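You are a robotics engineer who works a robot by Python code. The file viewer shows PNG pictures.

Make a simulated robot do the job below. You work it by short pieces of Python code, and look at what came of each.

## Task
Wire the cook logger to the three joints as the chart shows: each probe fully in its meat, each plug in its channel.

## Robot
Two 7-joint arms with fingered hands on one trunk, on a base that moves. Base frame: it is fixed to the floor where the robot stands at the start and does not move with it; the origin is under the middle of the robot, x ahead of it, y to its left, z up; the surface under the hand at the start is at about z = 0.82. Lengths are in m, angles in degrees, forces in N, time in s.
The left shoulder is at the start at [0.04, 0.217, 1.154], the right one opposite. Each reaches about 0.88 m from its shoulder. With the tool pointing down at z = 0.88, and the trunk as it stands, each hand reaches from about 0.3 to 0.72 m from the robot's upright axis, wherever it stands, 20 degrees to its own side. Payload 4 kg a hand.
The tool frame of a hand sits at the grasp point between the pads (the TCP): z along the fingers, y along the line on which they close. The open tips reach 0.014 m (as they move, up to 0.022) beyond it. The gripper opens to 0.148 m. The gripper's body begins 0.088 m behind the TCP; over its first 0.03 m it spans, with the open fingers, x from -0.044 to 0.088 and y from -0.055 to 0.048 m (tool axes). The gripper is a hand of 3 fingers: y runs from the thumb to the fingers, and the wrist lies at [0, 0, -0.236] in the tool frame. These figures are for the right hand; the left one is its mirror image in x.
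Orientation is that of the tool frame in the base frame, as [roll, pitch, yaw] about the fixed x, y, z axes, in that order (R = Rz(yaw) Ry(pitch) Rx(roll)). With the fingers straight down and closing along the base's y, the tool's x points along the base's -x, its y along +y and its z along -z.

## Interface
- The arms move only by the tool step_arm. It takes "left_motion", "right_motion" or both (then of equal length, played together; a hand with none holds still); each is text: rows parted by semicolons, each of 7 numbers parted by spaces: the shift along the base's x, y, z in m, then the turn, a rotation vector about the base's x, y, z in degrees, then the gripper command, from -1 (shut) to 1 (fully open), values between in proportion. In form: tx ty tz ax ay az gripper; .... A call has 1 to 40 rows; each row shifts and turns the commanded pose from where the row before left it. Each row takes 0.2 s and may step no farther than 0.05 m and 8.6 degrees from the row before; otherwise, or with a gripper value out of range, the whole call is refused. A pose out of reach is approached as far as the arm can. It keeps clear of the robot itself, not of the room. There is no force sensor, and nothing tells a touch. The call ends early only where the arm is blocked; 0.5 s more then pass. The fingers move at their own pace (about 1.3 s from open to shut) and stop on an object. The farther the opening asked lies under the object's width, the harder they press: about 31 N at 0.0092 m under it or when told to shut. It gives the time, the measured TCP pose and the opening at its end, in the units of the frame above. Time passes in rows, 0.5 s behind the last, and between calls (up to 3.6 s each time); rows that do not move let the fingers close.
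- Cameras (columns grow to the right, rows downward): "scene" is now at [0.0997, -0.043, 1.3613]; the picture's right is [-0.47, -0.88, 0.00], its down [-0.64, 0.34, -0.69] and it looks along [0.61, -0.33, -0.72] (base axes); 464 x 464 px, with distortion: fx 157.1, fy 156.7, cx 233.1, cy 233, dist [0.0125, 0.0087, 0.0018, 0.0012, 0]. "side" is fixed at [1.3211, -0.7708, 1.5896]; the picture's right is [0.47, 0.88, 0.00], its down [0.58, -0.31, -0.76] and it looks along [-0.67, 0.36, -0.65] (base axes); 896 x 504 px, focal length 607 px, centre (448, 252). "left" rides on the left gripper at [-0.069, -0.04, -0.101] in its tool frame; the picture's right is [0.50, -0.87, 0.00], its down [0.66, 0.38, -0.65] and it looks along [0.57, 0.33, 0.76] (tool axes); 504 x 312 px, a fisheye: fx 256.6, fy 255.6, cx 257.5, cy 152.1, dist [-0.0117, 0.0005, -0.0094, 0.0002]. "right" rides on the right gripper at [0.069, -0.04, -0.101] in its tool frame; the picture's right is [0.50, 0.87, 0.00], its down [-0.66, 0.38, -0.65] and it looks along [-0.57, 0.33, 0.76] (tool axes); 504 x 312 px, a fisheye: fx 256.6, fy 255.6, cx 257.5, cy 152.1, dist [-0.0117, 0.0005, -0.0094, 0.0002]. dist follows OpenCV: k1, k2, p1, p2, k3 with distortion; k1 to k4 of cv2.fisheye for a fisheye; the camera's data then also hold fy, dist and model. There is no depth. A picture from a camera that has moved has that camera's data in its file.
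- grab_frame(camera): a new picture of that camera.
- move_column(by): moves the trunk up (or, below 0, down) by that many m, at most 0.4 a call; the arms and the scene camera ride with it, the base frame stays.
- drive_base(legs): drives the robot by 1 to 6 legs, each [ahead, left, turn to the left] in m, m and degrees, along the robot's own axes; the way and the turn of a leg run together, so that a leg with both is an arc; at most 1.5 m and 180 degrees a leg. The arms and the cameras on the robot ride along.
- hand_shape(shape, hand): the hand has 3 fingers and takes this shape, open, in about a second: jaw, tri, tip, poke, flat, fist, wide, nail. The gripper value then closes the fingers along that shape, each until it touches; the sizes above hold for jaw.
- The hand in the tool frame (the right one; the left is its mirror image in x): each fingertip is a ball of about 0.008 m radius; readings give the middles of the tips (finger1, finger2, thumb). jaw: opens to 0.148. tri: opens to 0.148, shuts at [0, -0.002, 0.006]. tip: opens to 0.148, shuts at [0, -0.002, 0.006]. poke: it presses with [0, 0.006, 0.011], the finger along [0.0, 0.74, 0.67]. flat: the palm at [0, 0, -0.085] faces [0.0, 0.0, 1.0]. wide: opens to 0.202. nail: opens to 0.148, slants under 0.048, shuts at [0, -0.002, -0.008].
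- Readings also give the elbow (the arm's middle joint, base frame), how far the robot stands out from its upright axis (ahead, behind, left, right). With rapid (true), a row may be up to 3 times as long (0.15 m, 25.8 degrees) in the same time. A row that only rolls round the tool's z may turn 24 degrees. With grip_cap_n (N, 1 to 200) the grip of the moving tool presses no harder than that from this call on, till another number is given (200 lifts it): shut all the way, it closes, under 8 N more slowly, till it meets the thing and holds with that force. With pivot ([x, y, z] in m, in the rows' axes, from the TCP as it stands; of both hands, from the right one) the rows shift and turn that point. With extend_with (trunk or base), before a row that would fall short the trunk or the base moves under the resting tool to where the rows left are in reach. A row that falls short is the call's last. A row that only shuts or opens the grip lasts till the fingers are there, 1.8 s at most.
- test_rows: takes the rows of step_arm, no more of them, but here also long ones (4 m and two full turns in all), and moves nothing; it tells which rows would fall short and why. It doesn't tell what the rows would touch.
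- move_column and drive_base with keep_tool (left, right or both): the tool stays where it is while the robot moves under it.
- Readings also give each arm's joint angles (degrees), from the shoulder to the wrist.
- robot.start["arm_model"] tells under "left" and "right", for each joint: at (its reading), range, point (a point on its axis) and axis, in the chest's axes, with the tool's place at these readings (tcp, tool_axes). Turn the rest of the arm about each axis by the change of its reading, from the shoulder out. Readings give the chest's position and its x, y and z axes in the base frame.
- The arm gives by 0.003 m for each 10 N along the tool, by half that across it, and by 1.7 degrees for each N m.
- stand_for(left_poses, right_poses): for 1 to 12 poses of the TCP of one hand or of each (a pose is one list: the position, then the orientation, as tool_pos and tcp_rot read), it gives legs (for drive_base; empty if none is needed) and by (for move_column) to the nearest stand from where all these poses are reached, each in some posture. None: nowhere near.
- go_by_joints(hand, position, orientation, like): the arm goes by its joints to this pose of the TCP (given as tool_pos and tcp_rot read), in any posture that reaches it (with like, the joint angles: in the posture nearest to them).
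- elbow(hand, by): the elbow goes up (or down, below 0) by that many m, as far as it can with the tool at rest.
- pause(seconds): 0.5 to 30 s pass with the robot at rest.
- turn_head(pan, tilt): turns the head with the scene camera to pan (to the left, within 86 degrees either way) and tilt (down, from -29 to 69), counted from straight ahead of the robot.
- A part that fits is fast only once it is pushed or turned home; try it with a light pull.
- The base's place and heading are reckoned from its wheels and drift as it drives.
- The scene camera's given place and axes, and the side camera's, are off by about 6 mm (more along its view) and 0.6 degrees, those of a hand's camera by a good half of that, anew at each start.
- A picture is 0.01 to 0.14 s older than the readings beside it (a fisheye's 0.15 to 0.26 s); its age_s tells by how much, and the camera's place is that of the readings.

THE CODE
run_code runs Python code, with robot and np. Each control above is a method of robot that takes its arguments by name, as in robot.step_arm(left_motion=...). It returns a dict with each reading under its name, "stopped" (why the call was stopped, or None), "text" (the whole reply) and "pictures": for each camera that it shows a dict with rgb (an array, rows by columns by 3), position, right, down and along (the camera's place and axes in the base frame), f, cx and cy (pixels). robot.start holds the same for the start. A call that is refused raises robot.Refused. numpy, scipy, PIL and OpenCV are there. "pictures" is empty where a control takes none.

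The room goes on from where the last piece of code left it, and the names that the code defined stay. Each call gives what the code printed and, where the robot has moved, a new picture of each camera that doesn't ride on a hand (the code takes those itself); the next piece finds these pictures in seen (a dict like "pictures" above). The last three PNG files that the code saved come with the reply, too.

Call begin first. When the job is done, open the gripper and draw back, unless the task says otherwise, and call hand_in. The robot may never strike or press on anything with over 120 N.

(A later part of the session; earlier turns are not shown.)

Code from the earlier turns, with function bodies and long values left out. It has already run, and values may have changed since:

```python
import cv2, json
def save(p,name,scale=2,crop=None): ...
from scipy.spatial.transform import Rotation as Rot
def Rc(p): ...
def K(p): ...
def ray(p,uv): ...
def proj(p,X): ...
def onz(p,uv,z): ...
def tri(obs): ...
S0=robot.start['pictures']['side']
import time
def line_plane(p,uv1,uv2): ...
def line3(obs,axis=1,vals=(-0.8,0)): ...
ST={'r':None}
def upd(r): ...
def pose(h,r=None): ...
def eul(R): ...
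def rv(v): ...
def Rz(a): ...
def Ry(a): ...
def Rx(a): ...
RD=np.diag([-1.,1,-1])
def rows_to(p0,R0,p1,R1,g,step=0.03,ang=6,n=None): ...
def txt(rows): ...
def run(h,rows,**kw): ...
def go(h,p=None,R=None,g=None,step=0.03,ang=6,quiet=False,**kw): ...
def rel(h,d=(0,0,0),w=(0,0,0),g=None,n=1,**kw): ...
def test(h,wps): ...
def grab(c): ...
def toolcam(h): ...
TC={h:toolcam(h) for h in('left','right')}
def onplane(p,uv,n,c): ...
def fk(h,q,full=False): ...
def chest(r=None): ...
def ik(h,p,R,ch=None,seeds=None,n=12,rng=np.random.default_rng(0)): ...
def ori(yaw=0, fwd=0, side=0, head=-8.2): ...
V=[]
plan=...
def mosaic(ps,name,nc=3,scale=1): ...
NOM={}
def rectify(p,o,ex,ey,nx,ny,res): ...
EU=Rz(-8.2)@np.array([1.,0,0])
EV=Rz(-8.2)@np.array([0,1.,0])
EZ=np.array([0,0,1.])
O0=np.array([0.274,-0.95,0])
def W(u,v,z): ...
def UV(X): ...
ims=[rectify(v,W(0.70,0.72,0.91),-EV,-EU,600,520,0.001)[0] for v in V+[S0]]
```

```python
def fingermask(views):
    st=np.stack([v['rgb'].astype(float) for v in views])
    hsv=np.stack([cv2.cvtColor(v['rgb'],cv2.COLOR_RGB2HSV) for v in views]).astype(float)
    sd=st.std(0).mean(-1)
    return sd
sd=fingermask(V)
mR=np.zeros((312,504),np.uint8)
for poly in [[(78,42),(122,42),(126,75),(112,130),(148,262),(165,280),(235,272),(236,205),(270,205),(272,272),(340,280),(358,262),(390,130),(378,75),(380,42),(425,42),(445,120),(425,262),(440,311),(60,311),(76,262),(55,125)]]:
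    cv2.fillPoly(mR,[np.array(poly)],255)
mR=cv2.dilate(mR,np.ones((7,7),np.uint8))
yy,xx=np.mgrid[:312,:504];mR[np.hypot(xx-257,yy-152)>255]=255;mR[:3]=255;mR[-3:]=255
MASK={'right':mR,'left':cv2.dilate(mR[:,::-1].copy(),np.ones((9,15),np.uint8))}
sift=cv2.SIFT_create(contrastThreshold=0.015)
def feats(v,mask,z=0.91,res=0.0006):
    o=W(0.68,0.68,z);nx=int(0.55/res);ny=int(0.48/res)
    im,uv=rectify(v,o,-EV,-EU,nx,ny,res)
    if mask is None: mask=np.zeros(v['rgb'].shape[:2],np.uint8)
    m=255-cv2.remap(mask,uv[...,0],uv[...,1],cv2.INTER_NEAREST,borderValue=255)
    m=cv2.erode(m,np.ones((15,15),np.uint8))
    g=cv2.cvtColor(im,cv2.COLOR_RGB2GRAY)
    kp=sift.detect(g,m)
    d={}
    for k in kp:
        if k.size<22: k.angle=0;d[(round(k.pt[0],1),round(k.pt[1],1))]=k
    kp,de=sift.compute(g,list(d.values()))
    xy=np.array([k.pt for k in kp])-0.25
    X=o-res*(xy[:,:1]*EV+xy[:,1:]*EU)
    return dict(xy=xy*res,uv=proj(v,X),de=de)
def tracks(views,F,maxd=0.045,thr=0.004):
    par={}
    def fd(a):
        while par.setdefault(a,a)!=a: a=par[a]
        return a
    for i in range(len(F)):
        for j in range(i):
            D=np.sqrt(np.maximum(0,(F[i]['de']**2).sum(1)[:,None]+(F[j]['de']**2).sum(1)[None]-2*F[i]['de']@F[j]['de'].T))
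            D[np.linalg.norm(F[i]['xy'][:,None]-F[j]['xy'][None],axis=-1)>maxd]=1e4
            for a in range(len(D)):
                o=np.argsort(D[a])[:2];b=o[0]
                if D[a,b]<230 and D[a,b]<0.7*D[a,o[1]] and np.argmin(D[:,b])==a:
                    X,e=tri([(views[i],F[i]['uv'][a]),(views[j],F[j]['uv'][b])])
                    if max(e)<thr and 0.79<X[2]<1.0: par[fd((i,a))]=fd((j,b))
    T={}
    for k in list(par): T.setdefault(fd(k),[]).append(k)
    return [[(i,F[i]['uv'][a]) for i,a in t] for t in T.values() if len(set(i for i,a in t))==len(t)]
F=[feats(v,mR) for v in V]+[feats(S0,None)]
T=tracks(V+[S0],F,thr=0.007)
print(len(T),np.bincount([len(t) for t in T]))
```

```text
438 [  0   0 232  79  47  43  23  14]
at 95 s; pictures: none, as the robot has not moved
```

```python
from scipy.sparse import lil_matrix
def withpose(v,pos,R):
    q=dict(v);q['position']=np.array(pos);q['right'],q['down'],q['along']=R.T;return q
def toolpose(v,h):
    # fused tool pose from the camera's data and the TCP reading
    t,R=pose(h,v['st']);Rk=Rc(v)@NOM[h][1].T
    Rm=Rk@Rot.from_rotvec(0.4*Rot.from_matrix(Rk.T@R).as_rotvec()).as_matrix()
    tk=v['position']-Rm@NOM[h][0]
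    return 0.8*tk+0.2*t,Rm
def camof(v,h,he,d=np.zeros(6)):
    if h in NOM:
        t,R=toolpose(v,h);R=rv(d[3:])@R;t=t+d[:3]/1000
        return withpose(v,t+R@(NOM[h][0]+he[:3]/1000),R@rv(he[3:])@NOM[h][1])
    return withpose(v,v['position']+d[:3]/1000,rv(d[3:])@Rc(v))
def BA(views,hs,T,he0=None,it=2,sig_he=(4,0.5)):
    nv=len(views)
    he=np.zeros(12) if he0 is None else he0.copy();D=np.zeros((nv,6))
    X=np.array([tri([(views[i],uv) for i,uv in t])[0] for t in T])
    T=[list(t) for t in T]
    for k in range(it+1):
        ob=[(i,j,uv) for j,t in enumerate(T) for i,uv in t];oi=np.array([o[0] for o in ob]);oj=np.array([o[1] for o in ob]);ouv=np.array([o[2] for o in ob])
        sg=np.array([[0.6]*3+[0.08]*3 if h in NOM else [8]*3+[0.7]*3 for h in hs])
        def cams(x): return [camof(v,h,x[:6] if h=='right' else x[6:12],x[12+6*i:18+6*i]) for i,(v,h) in enumerate(zip(views,hs))]
        def f(x):
            P=x[12+6*nv:].reshape(-1,3)/1000;res=np.zeros((len(ob),2))
            for i,c in enumerate(cams(x)):
                m=oi==i
                if m.any(): res[m]=proj(c,P[oj[m]])-ouv[m]
            res=res/0.35
            n=np.linalg.norm(res,axis=1,keepdims=True);res=res*np.sqrt(np.log1p(n**2/4)*4+1e-12)/(n+1e-9)
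            return np.r_[res.ravel(),x[:12]/np.array(([sig_he[0]]*3+[sig_he[1]]*3)*2),(x[12:12+6*nv]/sg.ravel())]
        x=np.r_[he,D.ravel(),X.ravel()*1000]
        n0=12+6*nv
        for itn in range(12):
            r0=f(x);J=np.zeros((len(r0),len(x)))
            for a in range(n0):
                y=x.copy();y[a]+=1e-3;J[:,a]=(f(y)-r0)/1e-3
            for a in range(3):
                y=x.copy();y[n0+a::3]+=1e-3;dd=(f(y)-r0)/1e-3
                for c in range(2): J[2*np.arange(len(ob))+c,n0+3*oj+a]=dd[2*np.arange(len(ob))+c]
            H=J.T@J+1e-4*np.eye(len(x));dx=-np.linalg.solve(H,J.T@r0);s=1
            while (f(x+s*dx)**2).sum()>(r0**2).sum() and s>0.01: s/=2
            x=x+s*dx
            if np.abs(s*dx[:n0]).max()<0.01:break
        he=x[:12];D=x[12:n0].reshape(-1,6);X=x[n0:].reshape(-1,3)/1000;cs=cams(x)
        e=np.array([np.linalg.norm(proj(cs[i],X[j])-uv) for i,j,uv in ob])
        print('n',len(e),'median px',np.median(e),'he',he)
        if k<it:
            T2=[[(i,uv) for i,uv in t if np.linalg.norm(proj(cs[i],X[j])-uv)<(2.0,1.0,0.8)[k]] for j,t in enumerate(T)]
            keep=[j for j,t in enumerate(T2) if len(t)>=2];T=[T2[j] for j in keep];X=X[keep]
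    print('sd',np.sqrt(np.diag(np.linalg.inv(H))[:12]))
    return he,D,X,cs,T
t=time.time()
T3=[t_ for t_ in T if len(t_)>=3]
he,D,X,cs,TT=BA(V+[S0],['right']*len(V)+['side'],T3)
print(D,time.time()-t)
```

```text
n 876 median px 0.18416074415473466 he [ 2.8592  2.4827 -5.2599 -0.1008  0.0021 -0.1487  0.      0.      0.      0.      0.      0.    ]
n 837 median px 0.1797141858718949 he [ 2.8213  2.3655 -5.2631 -0.1055  0.0019 -0.1764  0.      0.      0.      0.      0.      0.    ]
n 821 median px 0.17329687646421088 he [ 2.8188  2.5059 -5.1698 -0.0884  0.0003 -0.1624  0.      0.      0.      0.      0.      0.    ]
sd [0.9516 0.7861 1.3423 0.0622 0.0529 0.1916 3.9968 3.9968 3.9968 0.5    0.5    0.5   ]
[[-0.2904  0.5785  0.2071  0.0615 -0.0049  0.1024]
 [ 0.4    -0.9238 -0.2903 -0.0453  0.0122  0.0294]
 [-0.338   0.6403  0.5307  0.0228 -0.021   0.0105]
 [ 0.3871  0.9859  0.2984  0.0118 -0.0228 -0.0624]
 [-0.5695 -1.0255 -0.3375  0.0193  0.0479 -0.014 ]
 [ 0.4299  0.0579 -0.2269  0.0237 -0.0086 -0.0113]
 [ 0.029  -0.1898 -0.1574 -0.0306  0.0199 -0.0104]
 [ 7.7488 -3.7343  1.3331 -0.0708 -0.4393  0.2006]] 4.951683044433594
at 95 s; pictures: none, as the robot has not moved
```

```python
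HE={'right':he[:6].copy(),'left':np.zeros(6)}
def tcam(h):
    return withpose(TC[h],NOM[h][0]+HE[h][:3]/1000,rv(HE[h][3:])@NOM[h][1])
print(proj(tcam('right'),[[0.0122,0.0066,0.0059],[-0.0113,0.0072,0.0053],[-0.0005,-0.0138,0.0059]])*1.5+[756,0])
def dot(p,uv,r=3,dark=True):
    g=cv2.cvtColor(p['rgb'],cv2.COLOR_RGB2GRAY).astype(float);uv=np.array(uv,float)
    for i in range(4):
        x,y=np.round(uv).astype(int);w=g[y-r:y+r+1,x-r:x+r+1];w=(-w if dark else w)
        if i==0:
            a=np.unravel_index(np.argmax(cv2.GaussianBlur(w,(3,3),0.7)),w.shape);uv=np.array([x-r+a[1],y-r+a[0]],float);continue
        w=np.maximum(0,w-(w.max()*0.4+np.median(w)*0.6));gy,gx=np.mgrid[y-r:y+r+1,x-r:x+r+1]
        uv=np.array([(w*gx).sum(),(w*gy).sum()])/w.sum()
    return uv
Sc=cs[-1]
ring={}
ring['loin']=tri([(Sc,dot(Sc,(494,391))),(cs[4],dot(cs[4],(689-504,331-312))),(cs[6],dot(cs[6],(477,689-624)))])
ring['bacon']=tri([(Sc,dot(Sc,(404,419))),(cs[4],dot(cs[4],(790-504,339-312))),(cs[2],dot(cs[2],(1139-1008,33))),(cs[5],dot(cs[5],(1371-1008,368-312)))])
ring['ham']=tri([(Sc,dot(Sc,(279.5,444))),(cs[4],dot(cs[4],(915-504,335-312))),(cs[1],dot(cs[1],(545-504,99)))])
for k in ring: print(k,ring[k],UV(ring[k][0]))
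U=UV(X)
m=(U[:,0]<0.36)&(U[:,0]>0.24)&(U[:,2]>0.88);print('logger top',np.median(U[m,2]),m.sum())
import matplotlib;matplotlib.use('Agg');import matplotlib.pyplot as plt
fig,ax=plt.subplots(1,2,figsize=(15,6));ax[0].scatter(U[:,0],U[:,2],c=U[:,1],cmap='jet');ax[0].grid();ax[1].scatter(U[:,1],U[:,2],c=U[:,0],cmap='jet');ax[1].grid();plt.savefig('b.png');plt.close()
zt=np.median(U[m,2])
ims=[rectify(v,W(0.48,0.60,zt),-EV,-EU,640,520,0.0005)[0] for v in [cs[3],cs[4],cs[0],Sc]]
mosaic(ims,'a.png',2,1)
```

```text
[[1165.2909  178.0157]
 [1133.6325  224.1806]
 [1096.5764  179.9766]]
loin (array([ 0.9148, -0.4831,  0.8971]), [0.0002, 0.0002, 0.0002]) [0.5677 0.5535 0.8971]
bacon (array([ 0.8873, -0.607 ,  0.8798]), [0.0001, 0.0, 0.0, 0.0001]) [0.5581 0.427  0.8798]
ham (array([ 0.8753, -0.7676,  0.922 ]), [0.0001, 0.0, 0.0001]) [0.5692 0.2663 0.922 ]
logger top 0.9033844307849217 88
Traceback (most recent call last):
  File "code16", line 23, in <module>
    import matplotlib;matplotlib.use('Agg');import matplotlib.pyplot as plt
    ^^^^^^^^^^^^^^^^^
ModuleNotFoundError: No module named 'matplotlib'
at 95 s; pictures: none, as the robot has not moved
```

```python
zt=0.9034
def grid(im,o_ab,res,step=0.01,sa=-1,sb=-1):
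    # columns: coordinate a (o_ab[0]+sa*res*x); rows: coordinate b
    im=im.copy();H,Wd=im.shape[:2]
    for k in range(-200,200):
        x=(k*step-o_ab[0])/(sa*res)
        if 0<=x<Wd:
            cv2.line(im,(int(round(x)),0),(int(round(x)),8),(255,0,0),1)
            if k%2==0: cv2.putText(im,'%d'%round(k*step*1000),(int(x)-12,20),0,0.35,(255,0,0),1)
        y=(k*step-o_ab[1])/(sb*res)
        if 0<=y<H:
            cv2.line(im,(0,int(round(y))),(8,int(round(y))),(255,0,0),1)
            if k%2==0: cv2.putText(im,'%d'%round(k*step*1000),(10,int(y)+4),0,0.35,(255,0,0),1)
    return im
ims=[grid(rectify(v,W(0.48,0.60,zt),-EV,-EU,640,520,0.0005)[0],(0.6,0.48),0.0005) for v in [cs[3],cs[4],cs[0],Sc]]
mosaic(ims,'a.png',2,1)
ims=[grid(rectify(v,W(0.48,0.60,0.825),-EV,-EU,640,520,0.0005)[0],(0.6,0.48),0.0005) for v in [cs[3],cs[4],cs[6],Sc]]
mosaic(ims,'b.png',2,1)
for nm,(v0,v1) in dict(ham=(0.18,0.34),bacon=(0.36,0.48),loin=(0.5,0.62)).items():
    m=(U[:,0]>0.4)&(U[:,1]>v0)&(U[:,1]<v1);P=U[m];P=P[np.argsort(P[:,0])];print(nm,np.round(P[::max(1,len(P)//12)]*1000).astype(int).tolist())
```

```text
ham [[538, 223, 922], [551, 223, 922], [556, 250, 921], [559, 241, 922], [564, 228, 921], [569, 266, 922]]
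bacon [[438, 393, 865], [446, 447, 876], [467, 393, 880], [483, 422, 879], [498, 470, 880], [506, 409, 880], [510, 419, 881], [513, 393, 880], [527, 443, 880], [538, 433, 880], [555, 408, 879], [564, 425, 879], [588, 426, 880], [651, 412, 880]]
loin [[440, 527, 865], [453, 522, 884], [468, 548, 897], [478, 515, 892], [479, 523, 893], [488, 558, 897], [496, 568, 897], [505, 576, 897], [510, 552, 897], [518, 575, 897], [523, 563, 897], [524, 586, 897], [550, 541, 897], [551, 566, 897], [557, 594, 896], [559, 533, 897], [568, 554, 897], [577, 573, 897]]
at 95 s; pictures: a.png, b.png
```

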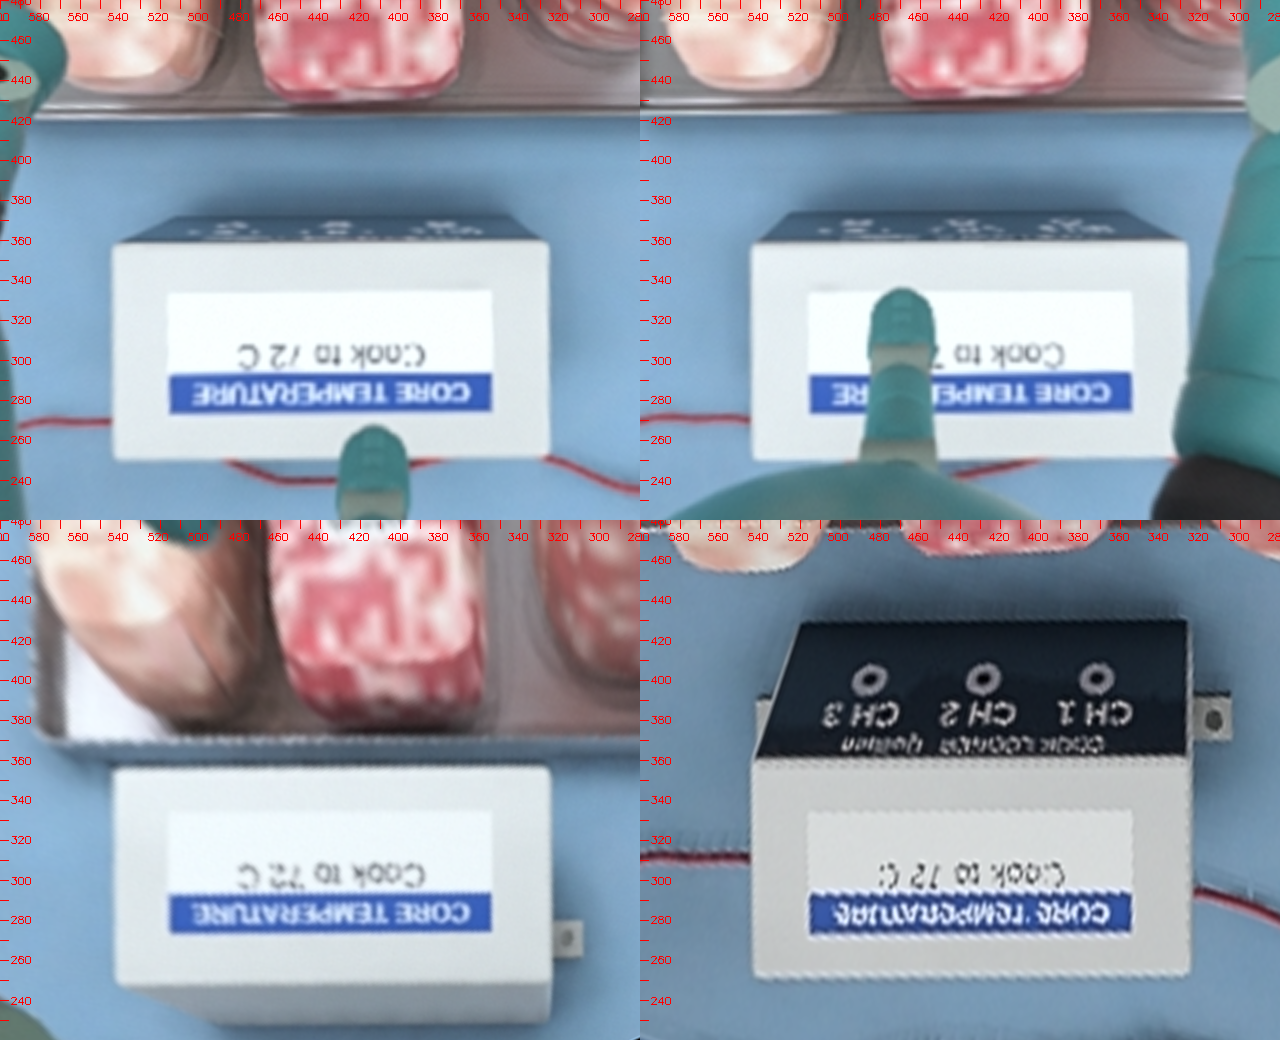

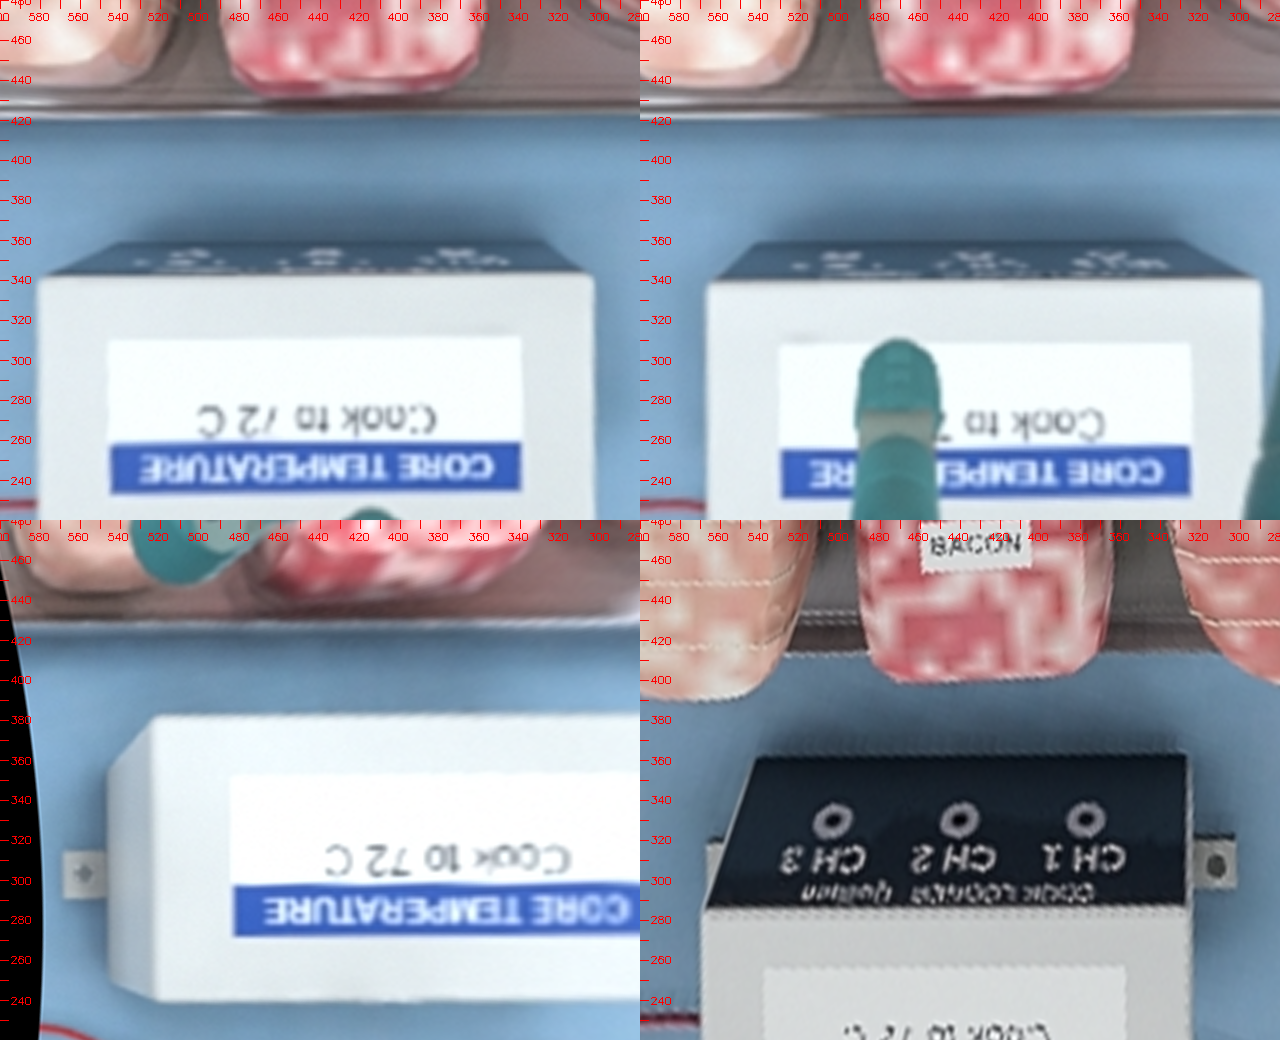

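```python
def pose(h,r=None):
    r=r or ST['r']; return np.array(r[h+'_tool_pos']),Rot.from_euler('xyz',r[h+'_tcp_rot'],degrees=True).as_matrix()
def look(h,wait=True):
    if wait: upd(robot.pause(seconds=0.5))
    v=grab(h);return v
def cal(v,h): return camof(v,h,HE[h])
V2=[]
plan=[([0.48,-0.58,1.04],ori(200)),([0.44,-0.62,0.93],ori(150)),([0.42,-0.63,0.90],ori(90)),([0.44,-0.66,0.91],ori(30)),([0.43,-0.78,0.91],ori(30)),([0.42,-0.79,0.91],ori(120))]
print(test('right',plan))
for p,R in plan:
    r=go('right',p,R,step=0.04,ang=8)
    if r['stopped']:break
    V2.append(look('right'))
mosaic(V2,'a.png',3,1.2)
```

```text
every row is in reach
right fingertips at the last pose, as now bent (base frame): [[0.409, -0.87, 0.904], [0.357, -0.74, 0.905], [0.497, -0.76, 0.904]]
right at [ 0.4777 -0.5812  1.0418] err [-2.3 -1.2  1.8] ang 0.00 w 0.1473 j [120.9, 36.0, -112.1, 103.3, -96.9, 98.6, -78.8]
right at [ 0.4436 -0.6185  0.9289] err [ 3.6  1.5 -1.1] ang 0.30 w 0.1473 j [108.4, 45.4, -113.2, 114.8, -109.4, 90.6, -20.6]
right at [ 0.4199 -0.6313  0.8995] err [-0.1 -1.3 -0.5] ang 0.22 w 0.1473 j [100.9, 50.4, -108.2, 119.5, -116.6, 93.0, 40.7]
right at [ 0.4399 -0.6584  0.9088] err [-0.1  1.6 -1.2] ang 0.10 w 0.1473 j [98.1, 52.6, -102.2, 113.8, -118.4, 99.3, 90.7]
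right at [ 0.4293 -0.7796  0.912 ] err [-0.7  0.4  2. ] ang 0.14 w 0.1473 j [100.9, 65.0, -106.2, 104.9, -117.5, 99.2, 69.3]
right at [ 0.4195 -0.7917  0.9079] err [-0.5 -1.7 -2.1] ang 0.36 w 0.1473 j [110.4, 65.8, -117.9, 105.5, -112.7, 94.3, -20.9]
at 111 s; pictures: scene, side, a.png
```

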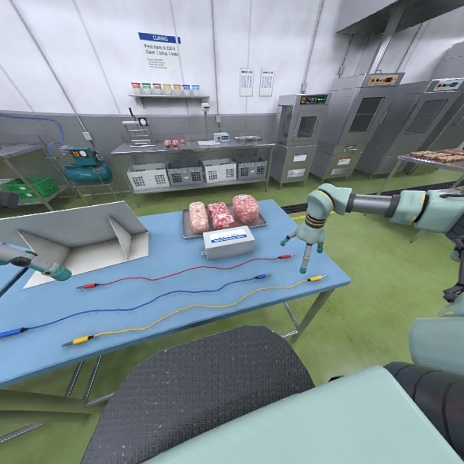

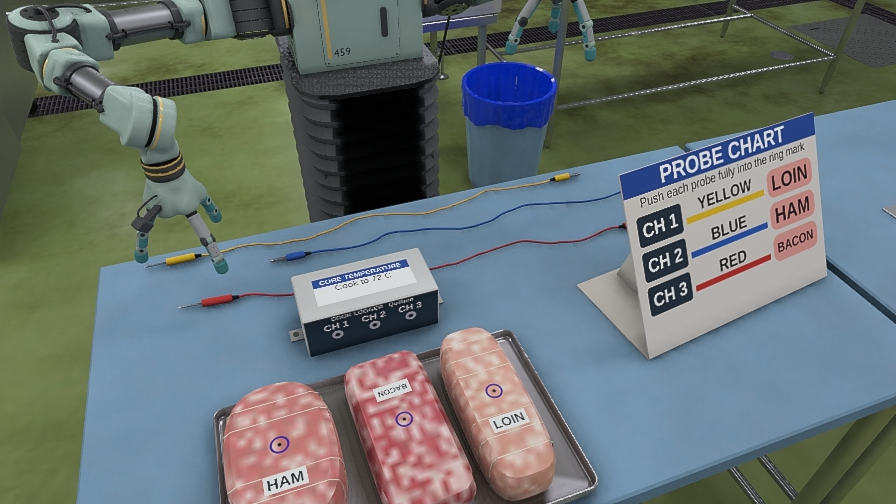

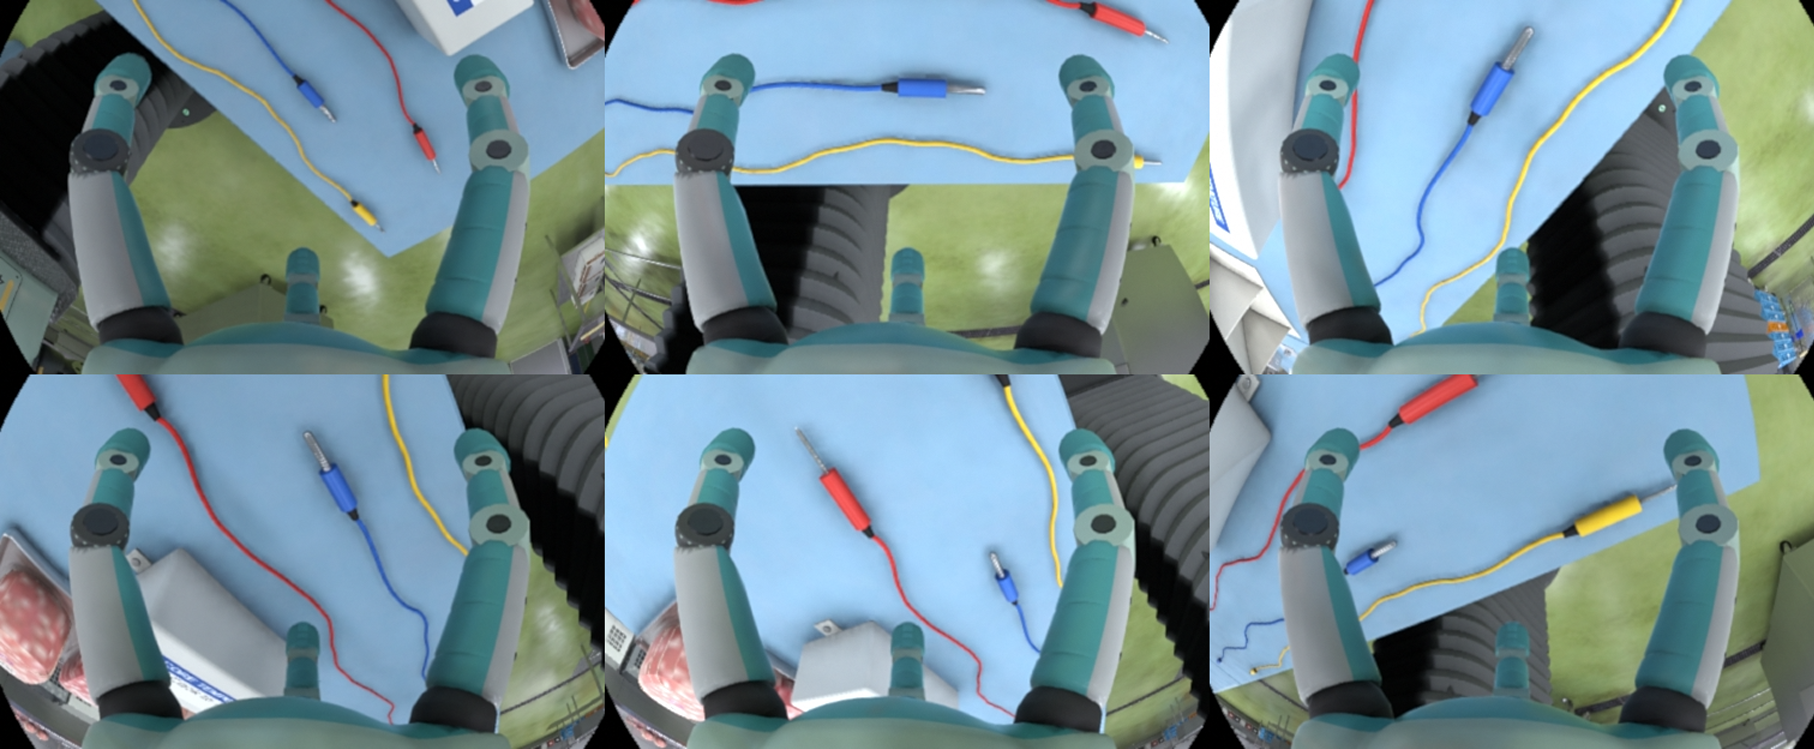

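```python
c2=[cal(v,'right') for v in V2]
def top(v,u,vv,z,w=0.11,hh=0.05,res=0.0002):
    return grid(rectify(v,W(u+hh/2,vv+w/2,z),-EV,-EU,int(w/res),int(hh/res),res)[0],(vv+w/2,u+hh/2),res,step=0.005)
ims=[top(c2[i],0.10,0.34,0.83) for i in(1,2,3)]+[top(c2[4],0.17,0.18,0.83),top(c2[1],0.17,0.18,0.83),top(c2[5],0.03,0.12,0.83)]
mosaic(ims,'a.png',2,1.5)
```

```text
at 111 s; pictures: a.png
```

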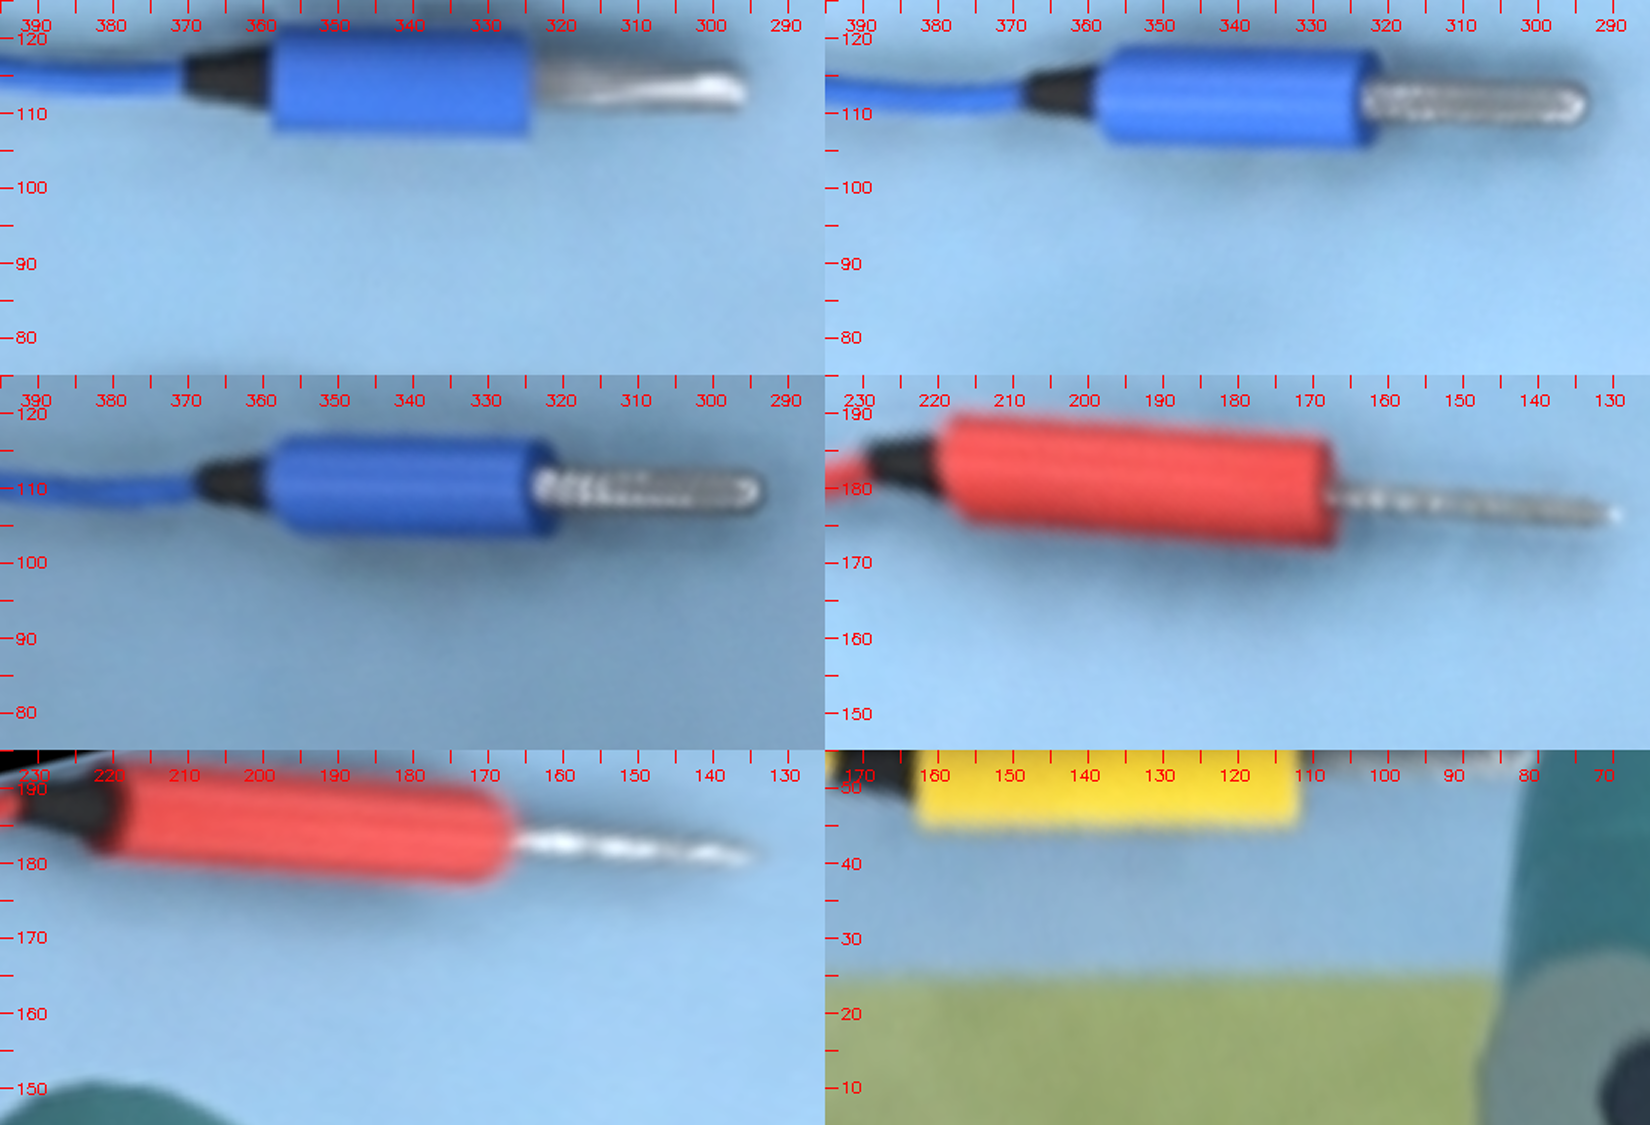

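```python
V3=[]
plan=[([0.46,-0.76,1.03],ori(120)),([0.66,-0.66,1.0],ori(150,45)),([0.72,-0.58,0.99],ori(150,45)),([0.60,-0.58,0.99],ori(60,0,30)),([0.54,-0.58,0.99],ori(-20,10,0)),([0.42,-0.80,1.10],ori(30))]
print(test('right',plan))
for p,R in plan:
    r=go('right',p,R,step=0.04,ang=8,quiet=True)
    if r['stopped']:break
    V3.append(look('right'))
V3=V3[1:5]
VL=[]
plan=[([0.55,-0.40,1.05],ori(-120,0,-10)),([0.58,-0.46,1.02],ori(-150,20,-25)),([0.62,-0.48,1.02],ori(-70,20,-30)),([0.70,-0.46,1.03],ori(30,40,-20)),([0.68,-0.40,1.01],ori(-30,30,-10)),([0.52,-0.48,1.01],ori(60,0,-20))]
print(test('left',plan))
```

```text
every row is in reach
right fingertips at the last pose, as now bent (base frame): [[0.34, -0.787, 1.095], [0.47, -0.735, 1.095], [0.451, -0.876, 1.095]]
left hand would fall short: row 1, 2, 3 (row 1: joint 7 at its end (1 is at the shoulder); short by 0.007 m and 3.0 degrees; another posture of the arm reaches the last pose; with extend_with the robot looks for a place from which the rows are in reach)
left fingertips at the last pose, as now bent (base frame): [[0.53, -0.407, 0.977], [0.443, -0.511, 1.018], [0.584, -0.532, 1.019]]
at 127 s; pictures: scene, side
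```

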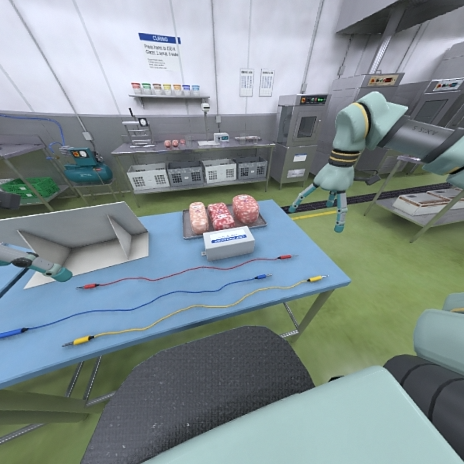

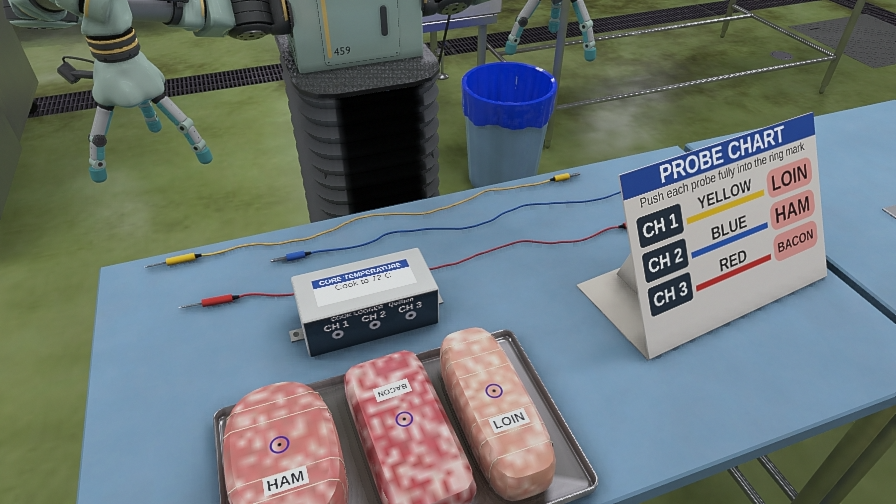

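```python
plan=[([0.55,-0.42,1.05],ori(-40,0,-10)),([0.68,-0.42,1.02],ori(0,30,-15)),([0.70,-0.46,1.03],ori(30,40,-20)),([0.58,-0.50,1.02],ori(80,10,-25)),([0.58,-0.48,1.02],ori(140,15,-25)),([0.55,-0.46,1.01],ori(200,10,-15)),([0.42,-0.15,1.10],ori(120))]
t_=test('left',plan);print(t_)
if t_.startswith('every'):
  for p,R in plan:
    r=go('left',p,R,step=0.04,ang=8,quiet=True)
    if r['stopped']:break
    VL.append(look('left'))
  VL=VL[:6]
  mosaic(V3+VL,'a.png',4,0.9)
```

```text
every row is in reach
left fingertips at the last pose, as now bent (base frame): [[0.355, -0.101, 1.094], [0.408, -0.233, 1.094], [0.496, -0.121, 1.094]]
at 146 s; pictures: scene, side, a.png
```

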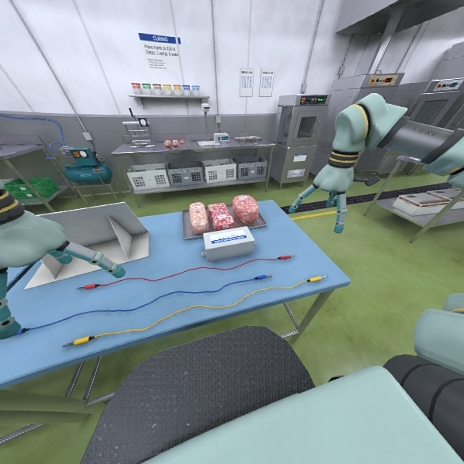

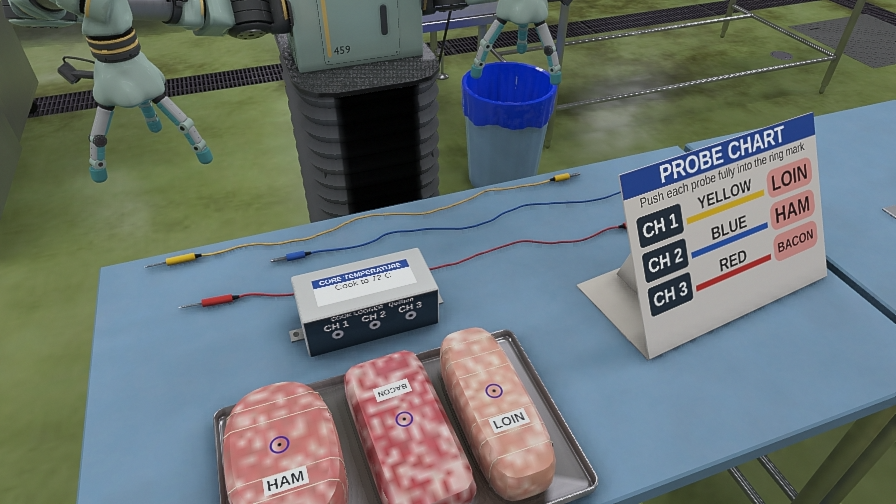

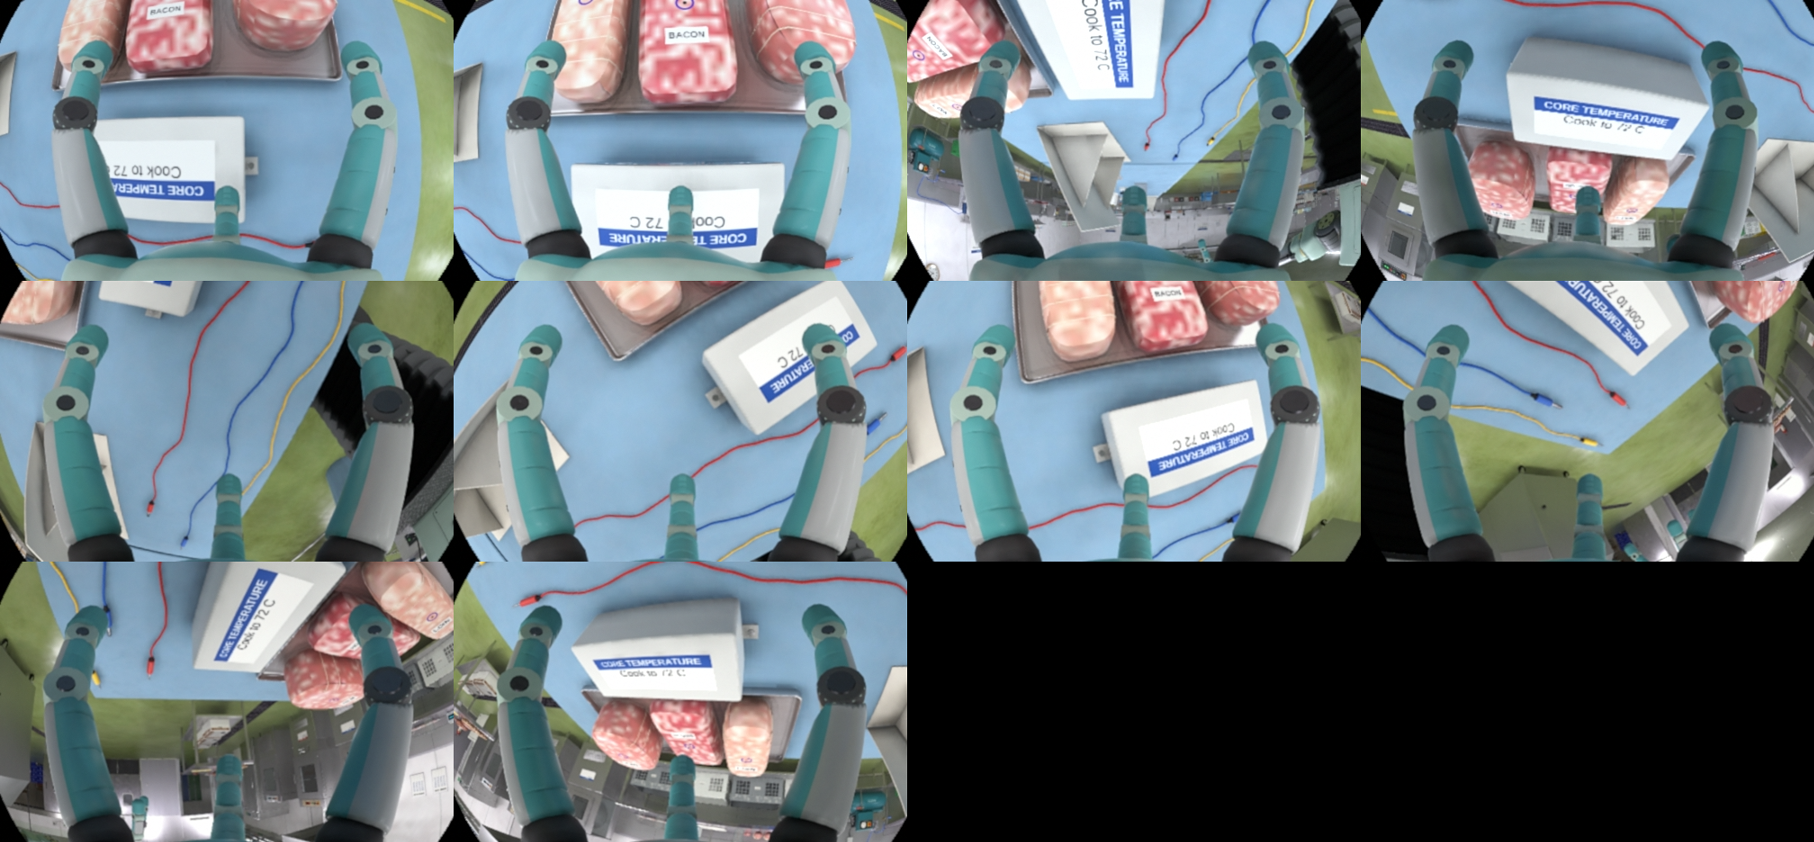

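```python
views=V+V3+VL+[S0];hs=['right']*(len(V)+len(V3))+['left']*len(VL)+['side']
cv_=[cal(v,h) if h in NOM else Sc for v,h in zip(views,hs)]
F=[feats(c,MASK.get(h),z=0.895) for c,h in zip(cv_,hs)]
T=tracks(cv_,F,maxd=0.04,thr=0.004);print(np.bincount([len(t) for t in T]))
T3=[t_ for t_ in T if len(t_)>=3]
t=time.time()
he,D,X,cs,TT=BA(views,hs,T3,he0=np.r_[HE['right'],HE['left']])
print(D,time.time()-t);print(np.bincount([i for t in TT for i,uv in t]))
U=UV(X);m=(U[:,0]<0.36)&(U[:,0]>0.24)&(U[:,2]>0.88);print('logger top',np.median(U[m,2]),m.sum())
```

```text
[  0   0 310 111  63  37  44  25  23  12  19  13  10   7   1   1]
n 2074 median px 0.20183478817321013 he [ 1.4199  2.6454 -5.581  -0.0536  0.0144 -0.3886  1.3723 -1.3388  1.0584  0.0479 -0.0062 -0.0346]
n 1987 median px 0.19448793389243627 he [ 1.4913  2.7069 -5.6022 -0.0513  0.0119 -0.363   1.2659 -1.3594  1.1733  0.0641  0.0154 -0.0292]
n 1945 median px 0.18996756043633786 he [ 1.502   2.7176 -5.6403 -0.0481  0.0121 -0.3617  1.2515 -1.3169  1.1893  0.0719  0.0226 -0.0358]
sd [0.4028 0.3304 0.5475 0.0384 0.039  0.0784 0.416  0.3788 0.6238 0.0592 0.0667 0.086 ]
[[-0.5564  0.5613  0.2735  0.0366  0.0216  0.127 ]
 [ 0.2082 -0.791  -0.1901 -0.075   0.0273  0.0459]
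 [-0.0516  0.8049  0.3895  0.0583  0.0089  0.0091]
 [ 0.7786  1.0006  0.4207  0.0427 -0.0096 -0.0476]
 [-0.7184 -0.9599 -0.0704  0.0164  0.0278  0.0022]
 [ 0.3887 -0.1487 -0.1991  0.0216  0.0004 -0.007 ]
 [-0.1687 -0.3379 -0.1597 -0.071   0.0254 -0.0049]
 [-0.5232 -0.8172 -0.5062 -0.0002  0.0437 -0.0389]
 [ 0.1866  0.7091  0.6384  0.045  -0.0703 -0.0643]
 [-0.3545  0.3026  0.0604 -0.0079  0.0211  0.0371]
 [ 0.0399 -0.5769 -0.4256 -0.0236 -0.0497  0.0523]
 [ 0.7337 -0.1472 -0.2146  0.0034 -0.0136  0.0395]
 [ 0.3083 -0.2735  0.0597  0.0201  0.002   0.0184]
 [-0.1955 -0.0155 -0.0795 -0.0136 -0.0111 -0.0175]
 [-0.2061  0.1627 -0.1984  0.0055  0.0083 -0.014 ]
 [ 0.0068 -0.0553  0.467  -0.0261  0.014  -0.0221]
 [ 0.4213  0.8825 -0.1376  0.0475  0.0292 -0.0081]
 [ 2.771   1.0624  0.1337 -0.1508 -0.5342  0.4417]] 22.50766611099243
[162 123 113 135 155 117 131 126 124  94 118   2  24 124  78  98 101 120]
logger top 0.9052443350178889 160
at 146 s; pictures: none, as the robot has not moved
```

```python
HE={'right':he[:6].copy(),'left':he[6:].copy()};Sc=cs[-1];MAPV=cs;MAPX=X;MAPT=TT;MAPF=F
def side(v=None):
    v=v or robot.grab_frame(camera='side')['pictures']['side'];return withpose(v,Sc['position'],Rc(Sc))
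RL=ori(120,0,-45);print(RL@NOM['left'][1][:,2],RL@NOM['left'][0])
go('left',[0.44,-0.30,1.05],RL,step=0.04,ang=8)
go('right',[0.42,-0.47,1.06],ori(0),g=-0.77,step=0.04,ang=8)
a=cal(look('left'),'left');ra=cal(grab('right'),'right');print(ST['r']['right_fingertips'],ST['r']['right_width'])
go('right',[0.42,-0.47,1.06],ori(90),step=0.04,ang=8)
b=cal(look('left'),'left');rb=cal(grab('right'),'right')
mosaic([a['rgb'][20:220,130:380],b['rgb'][20:220,130:380]],'a.png',2,3.5);save(ra,'b.png',2.5)
```

```text
[-0.1422 -0.9871 -0.0735] [0.0184 0.1265 0.015 ]
left at [ 0.4406 -0.2983  1.053 ] err [0.6 1.7 3. ] ang 0.15 w 0.1478 j [70.5, 49.5, -49.0, 123.0, -98.5, 90.2, 74.5]
right at [ 0.4198 -0.471   1.0607] err [-0.2 -1.   0.7] ang 0.24 w 0.0198 j [105.8, 26.6, -81.8, 113.4, -112.9, 121.6, 137.7]
[[0.0135, 0.0082, 0.0067], [-0.0141, 0.0074, 0.0055], [-0.0007, -0.017, 0.0067]] 0.0166
right at [ 0.4211 -0.4703  1.0609] err [ 1.1 -0.3  0.9] ang 0.51 w 0.0166 j [111.5, 26.9, -89.7, 112.9, -104.9, 112.0, 50.7]
at 154 s; pictures: scene, side, a.png, b.png
```

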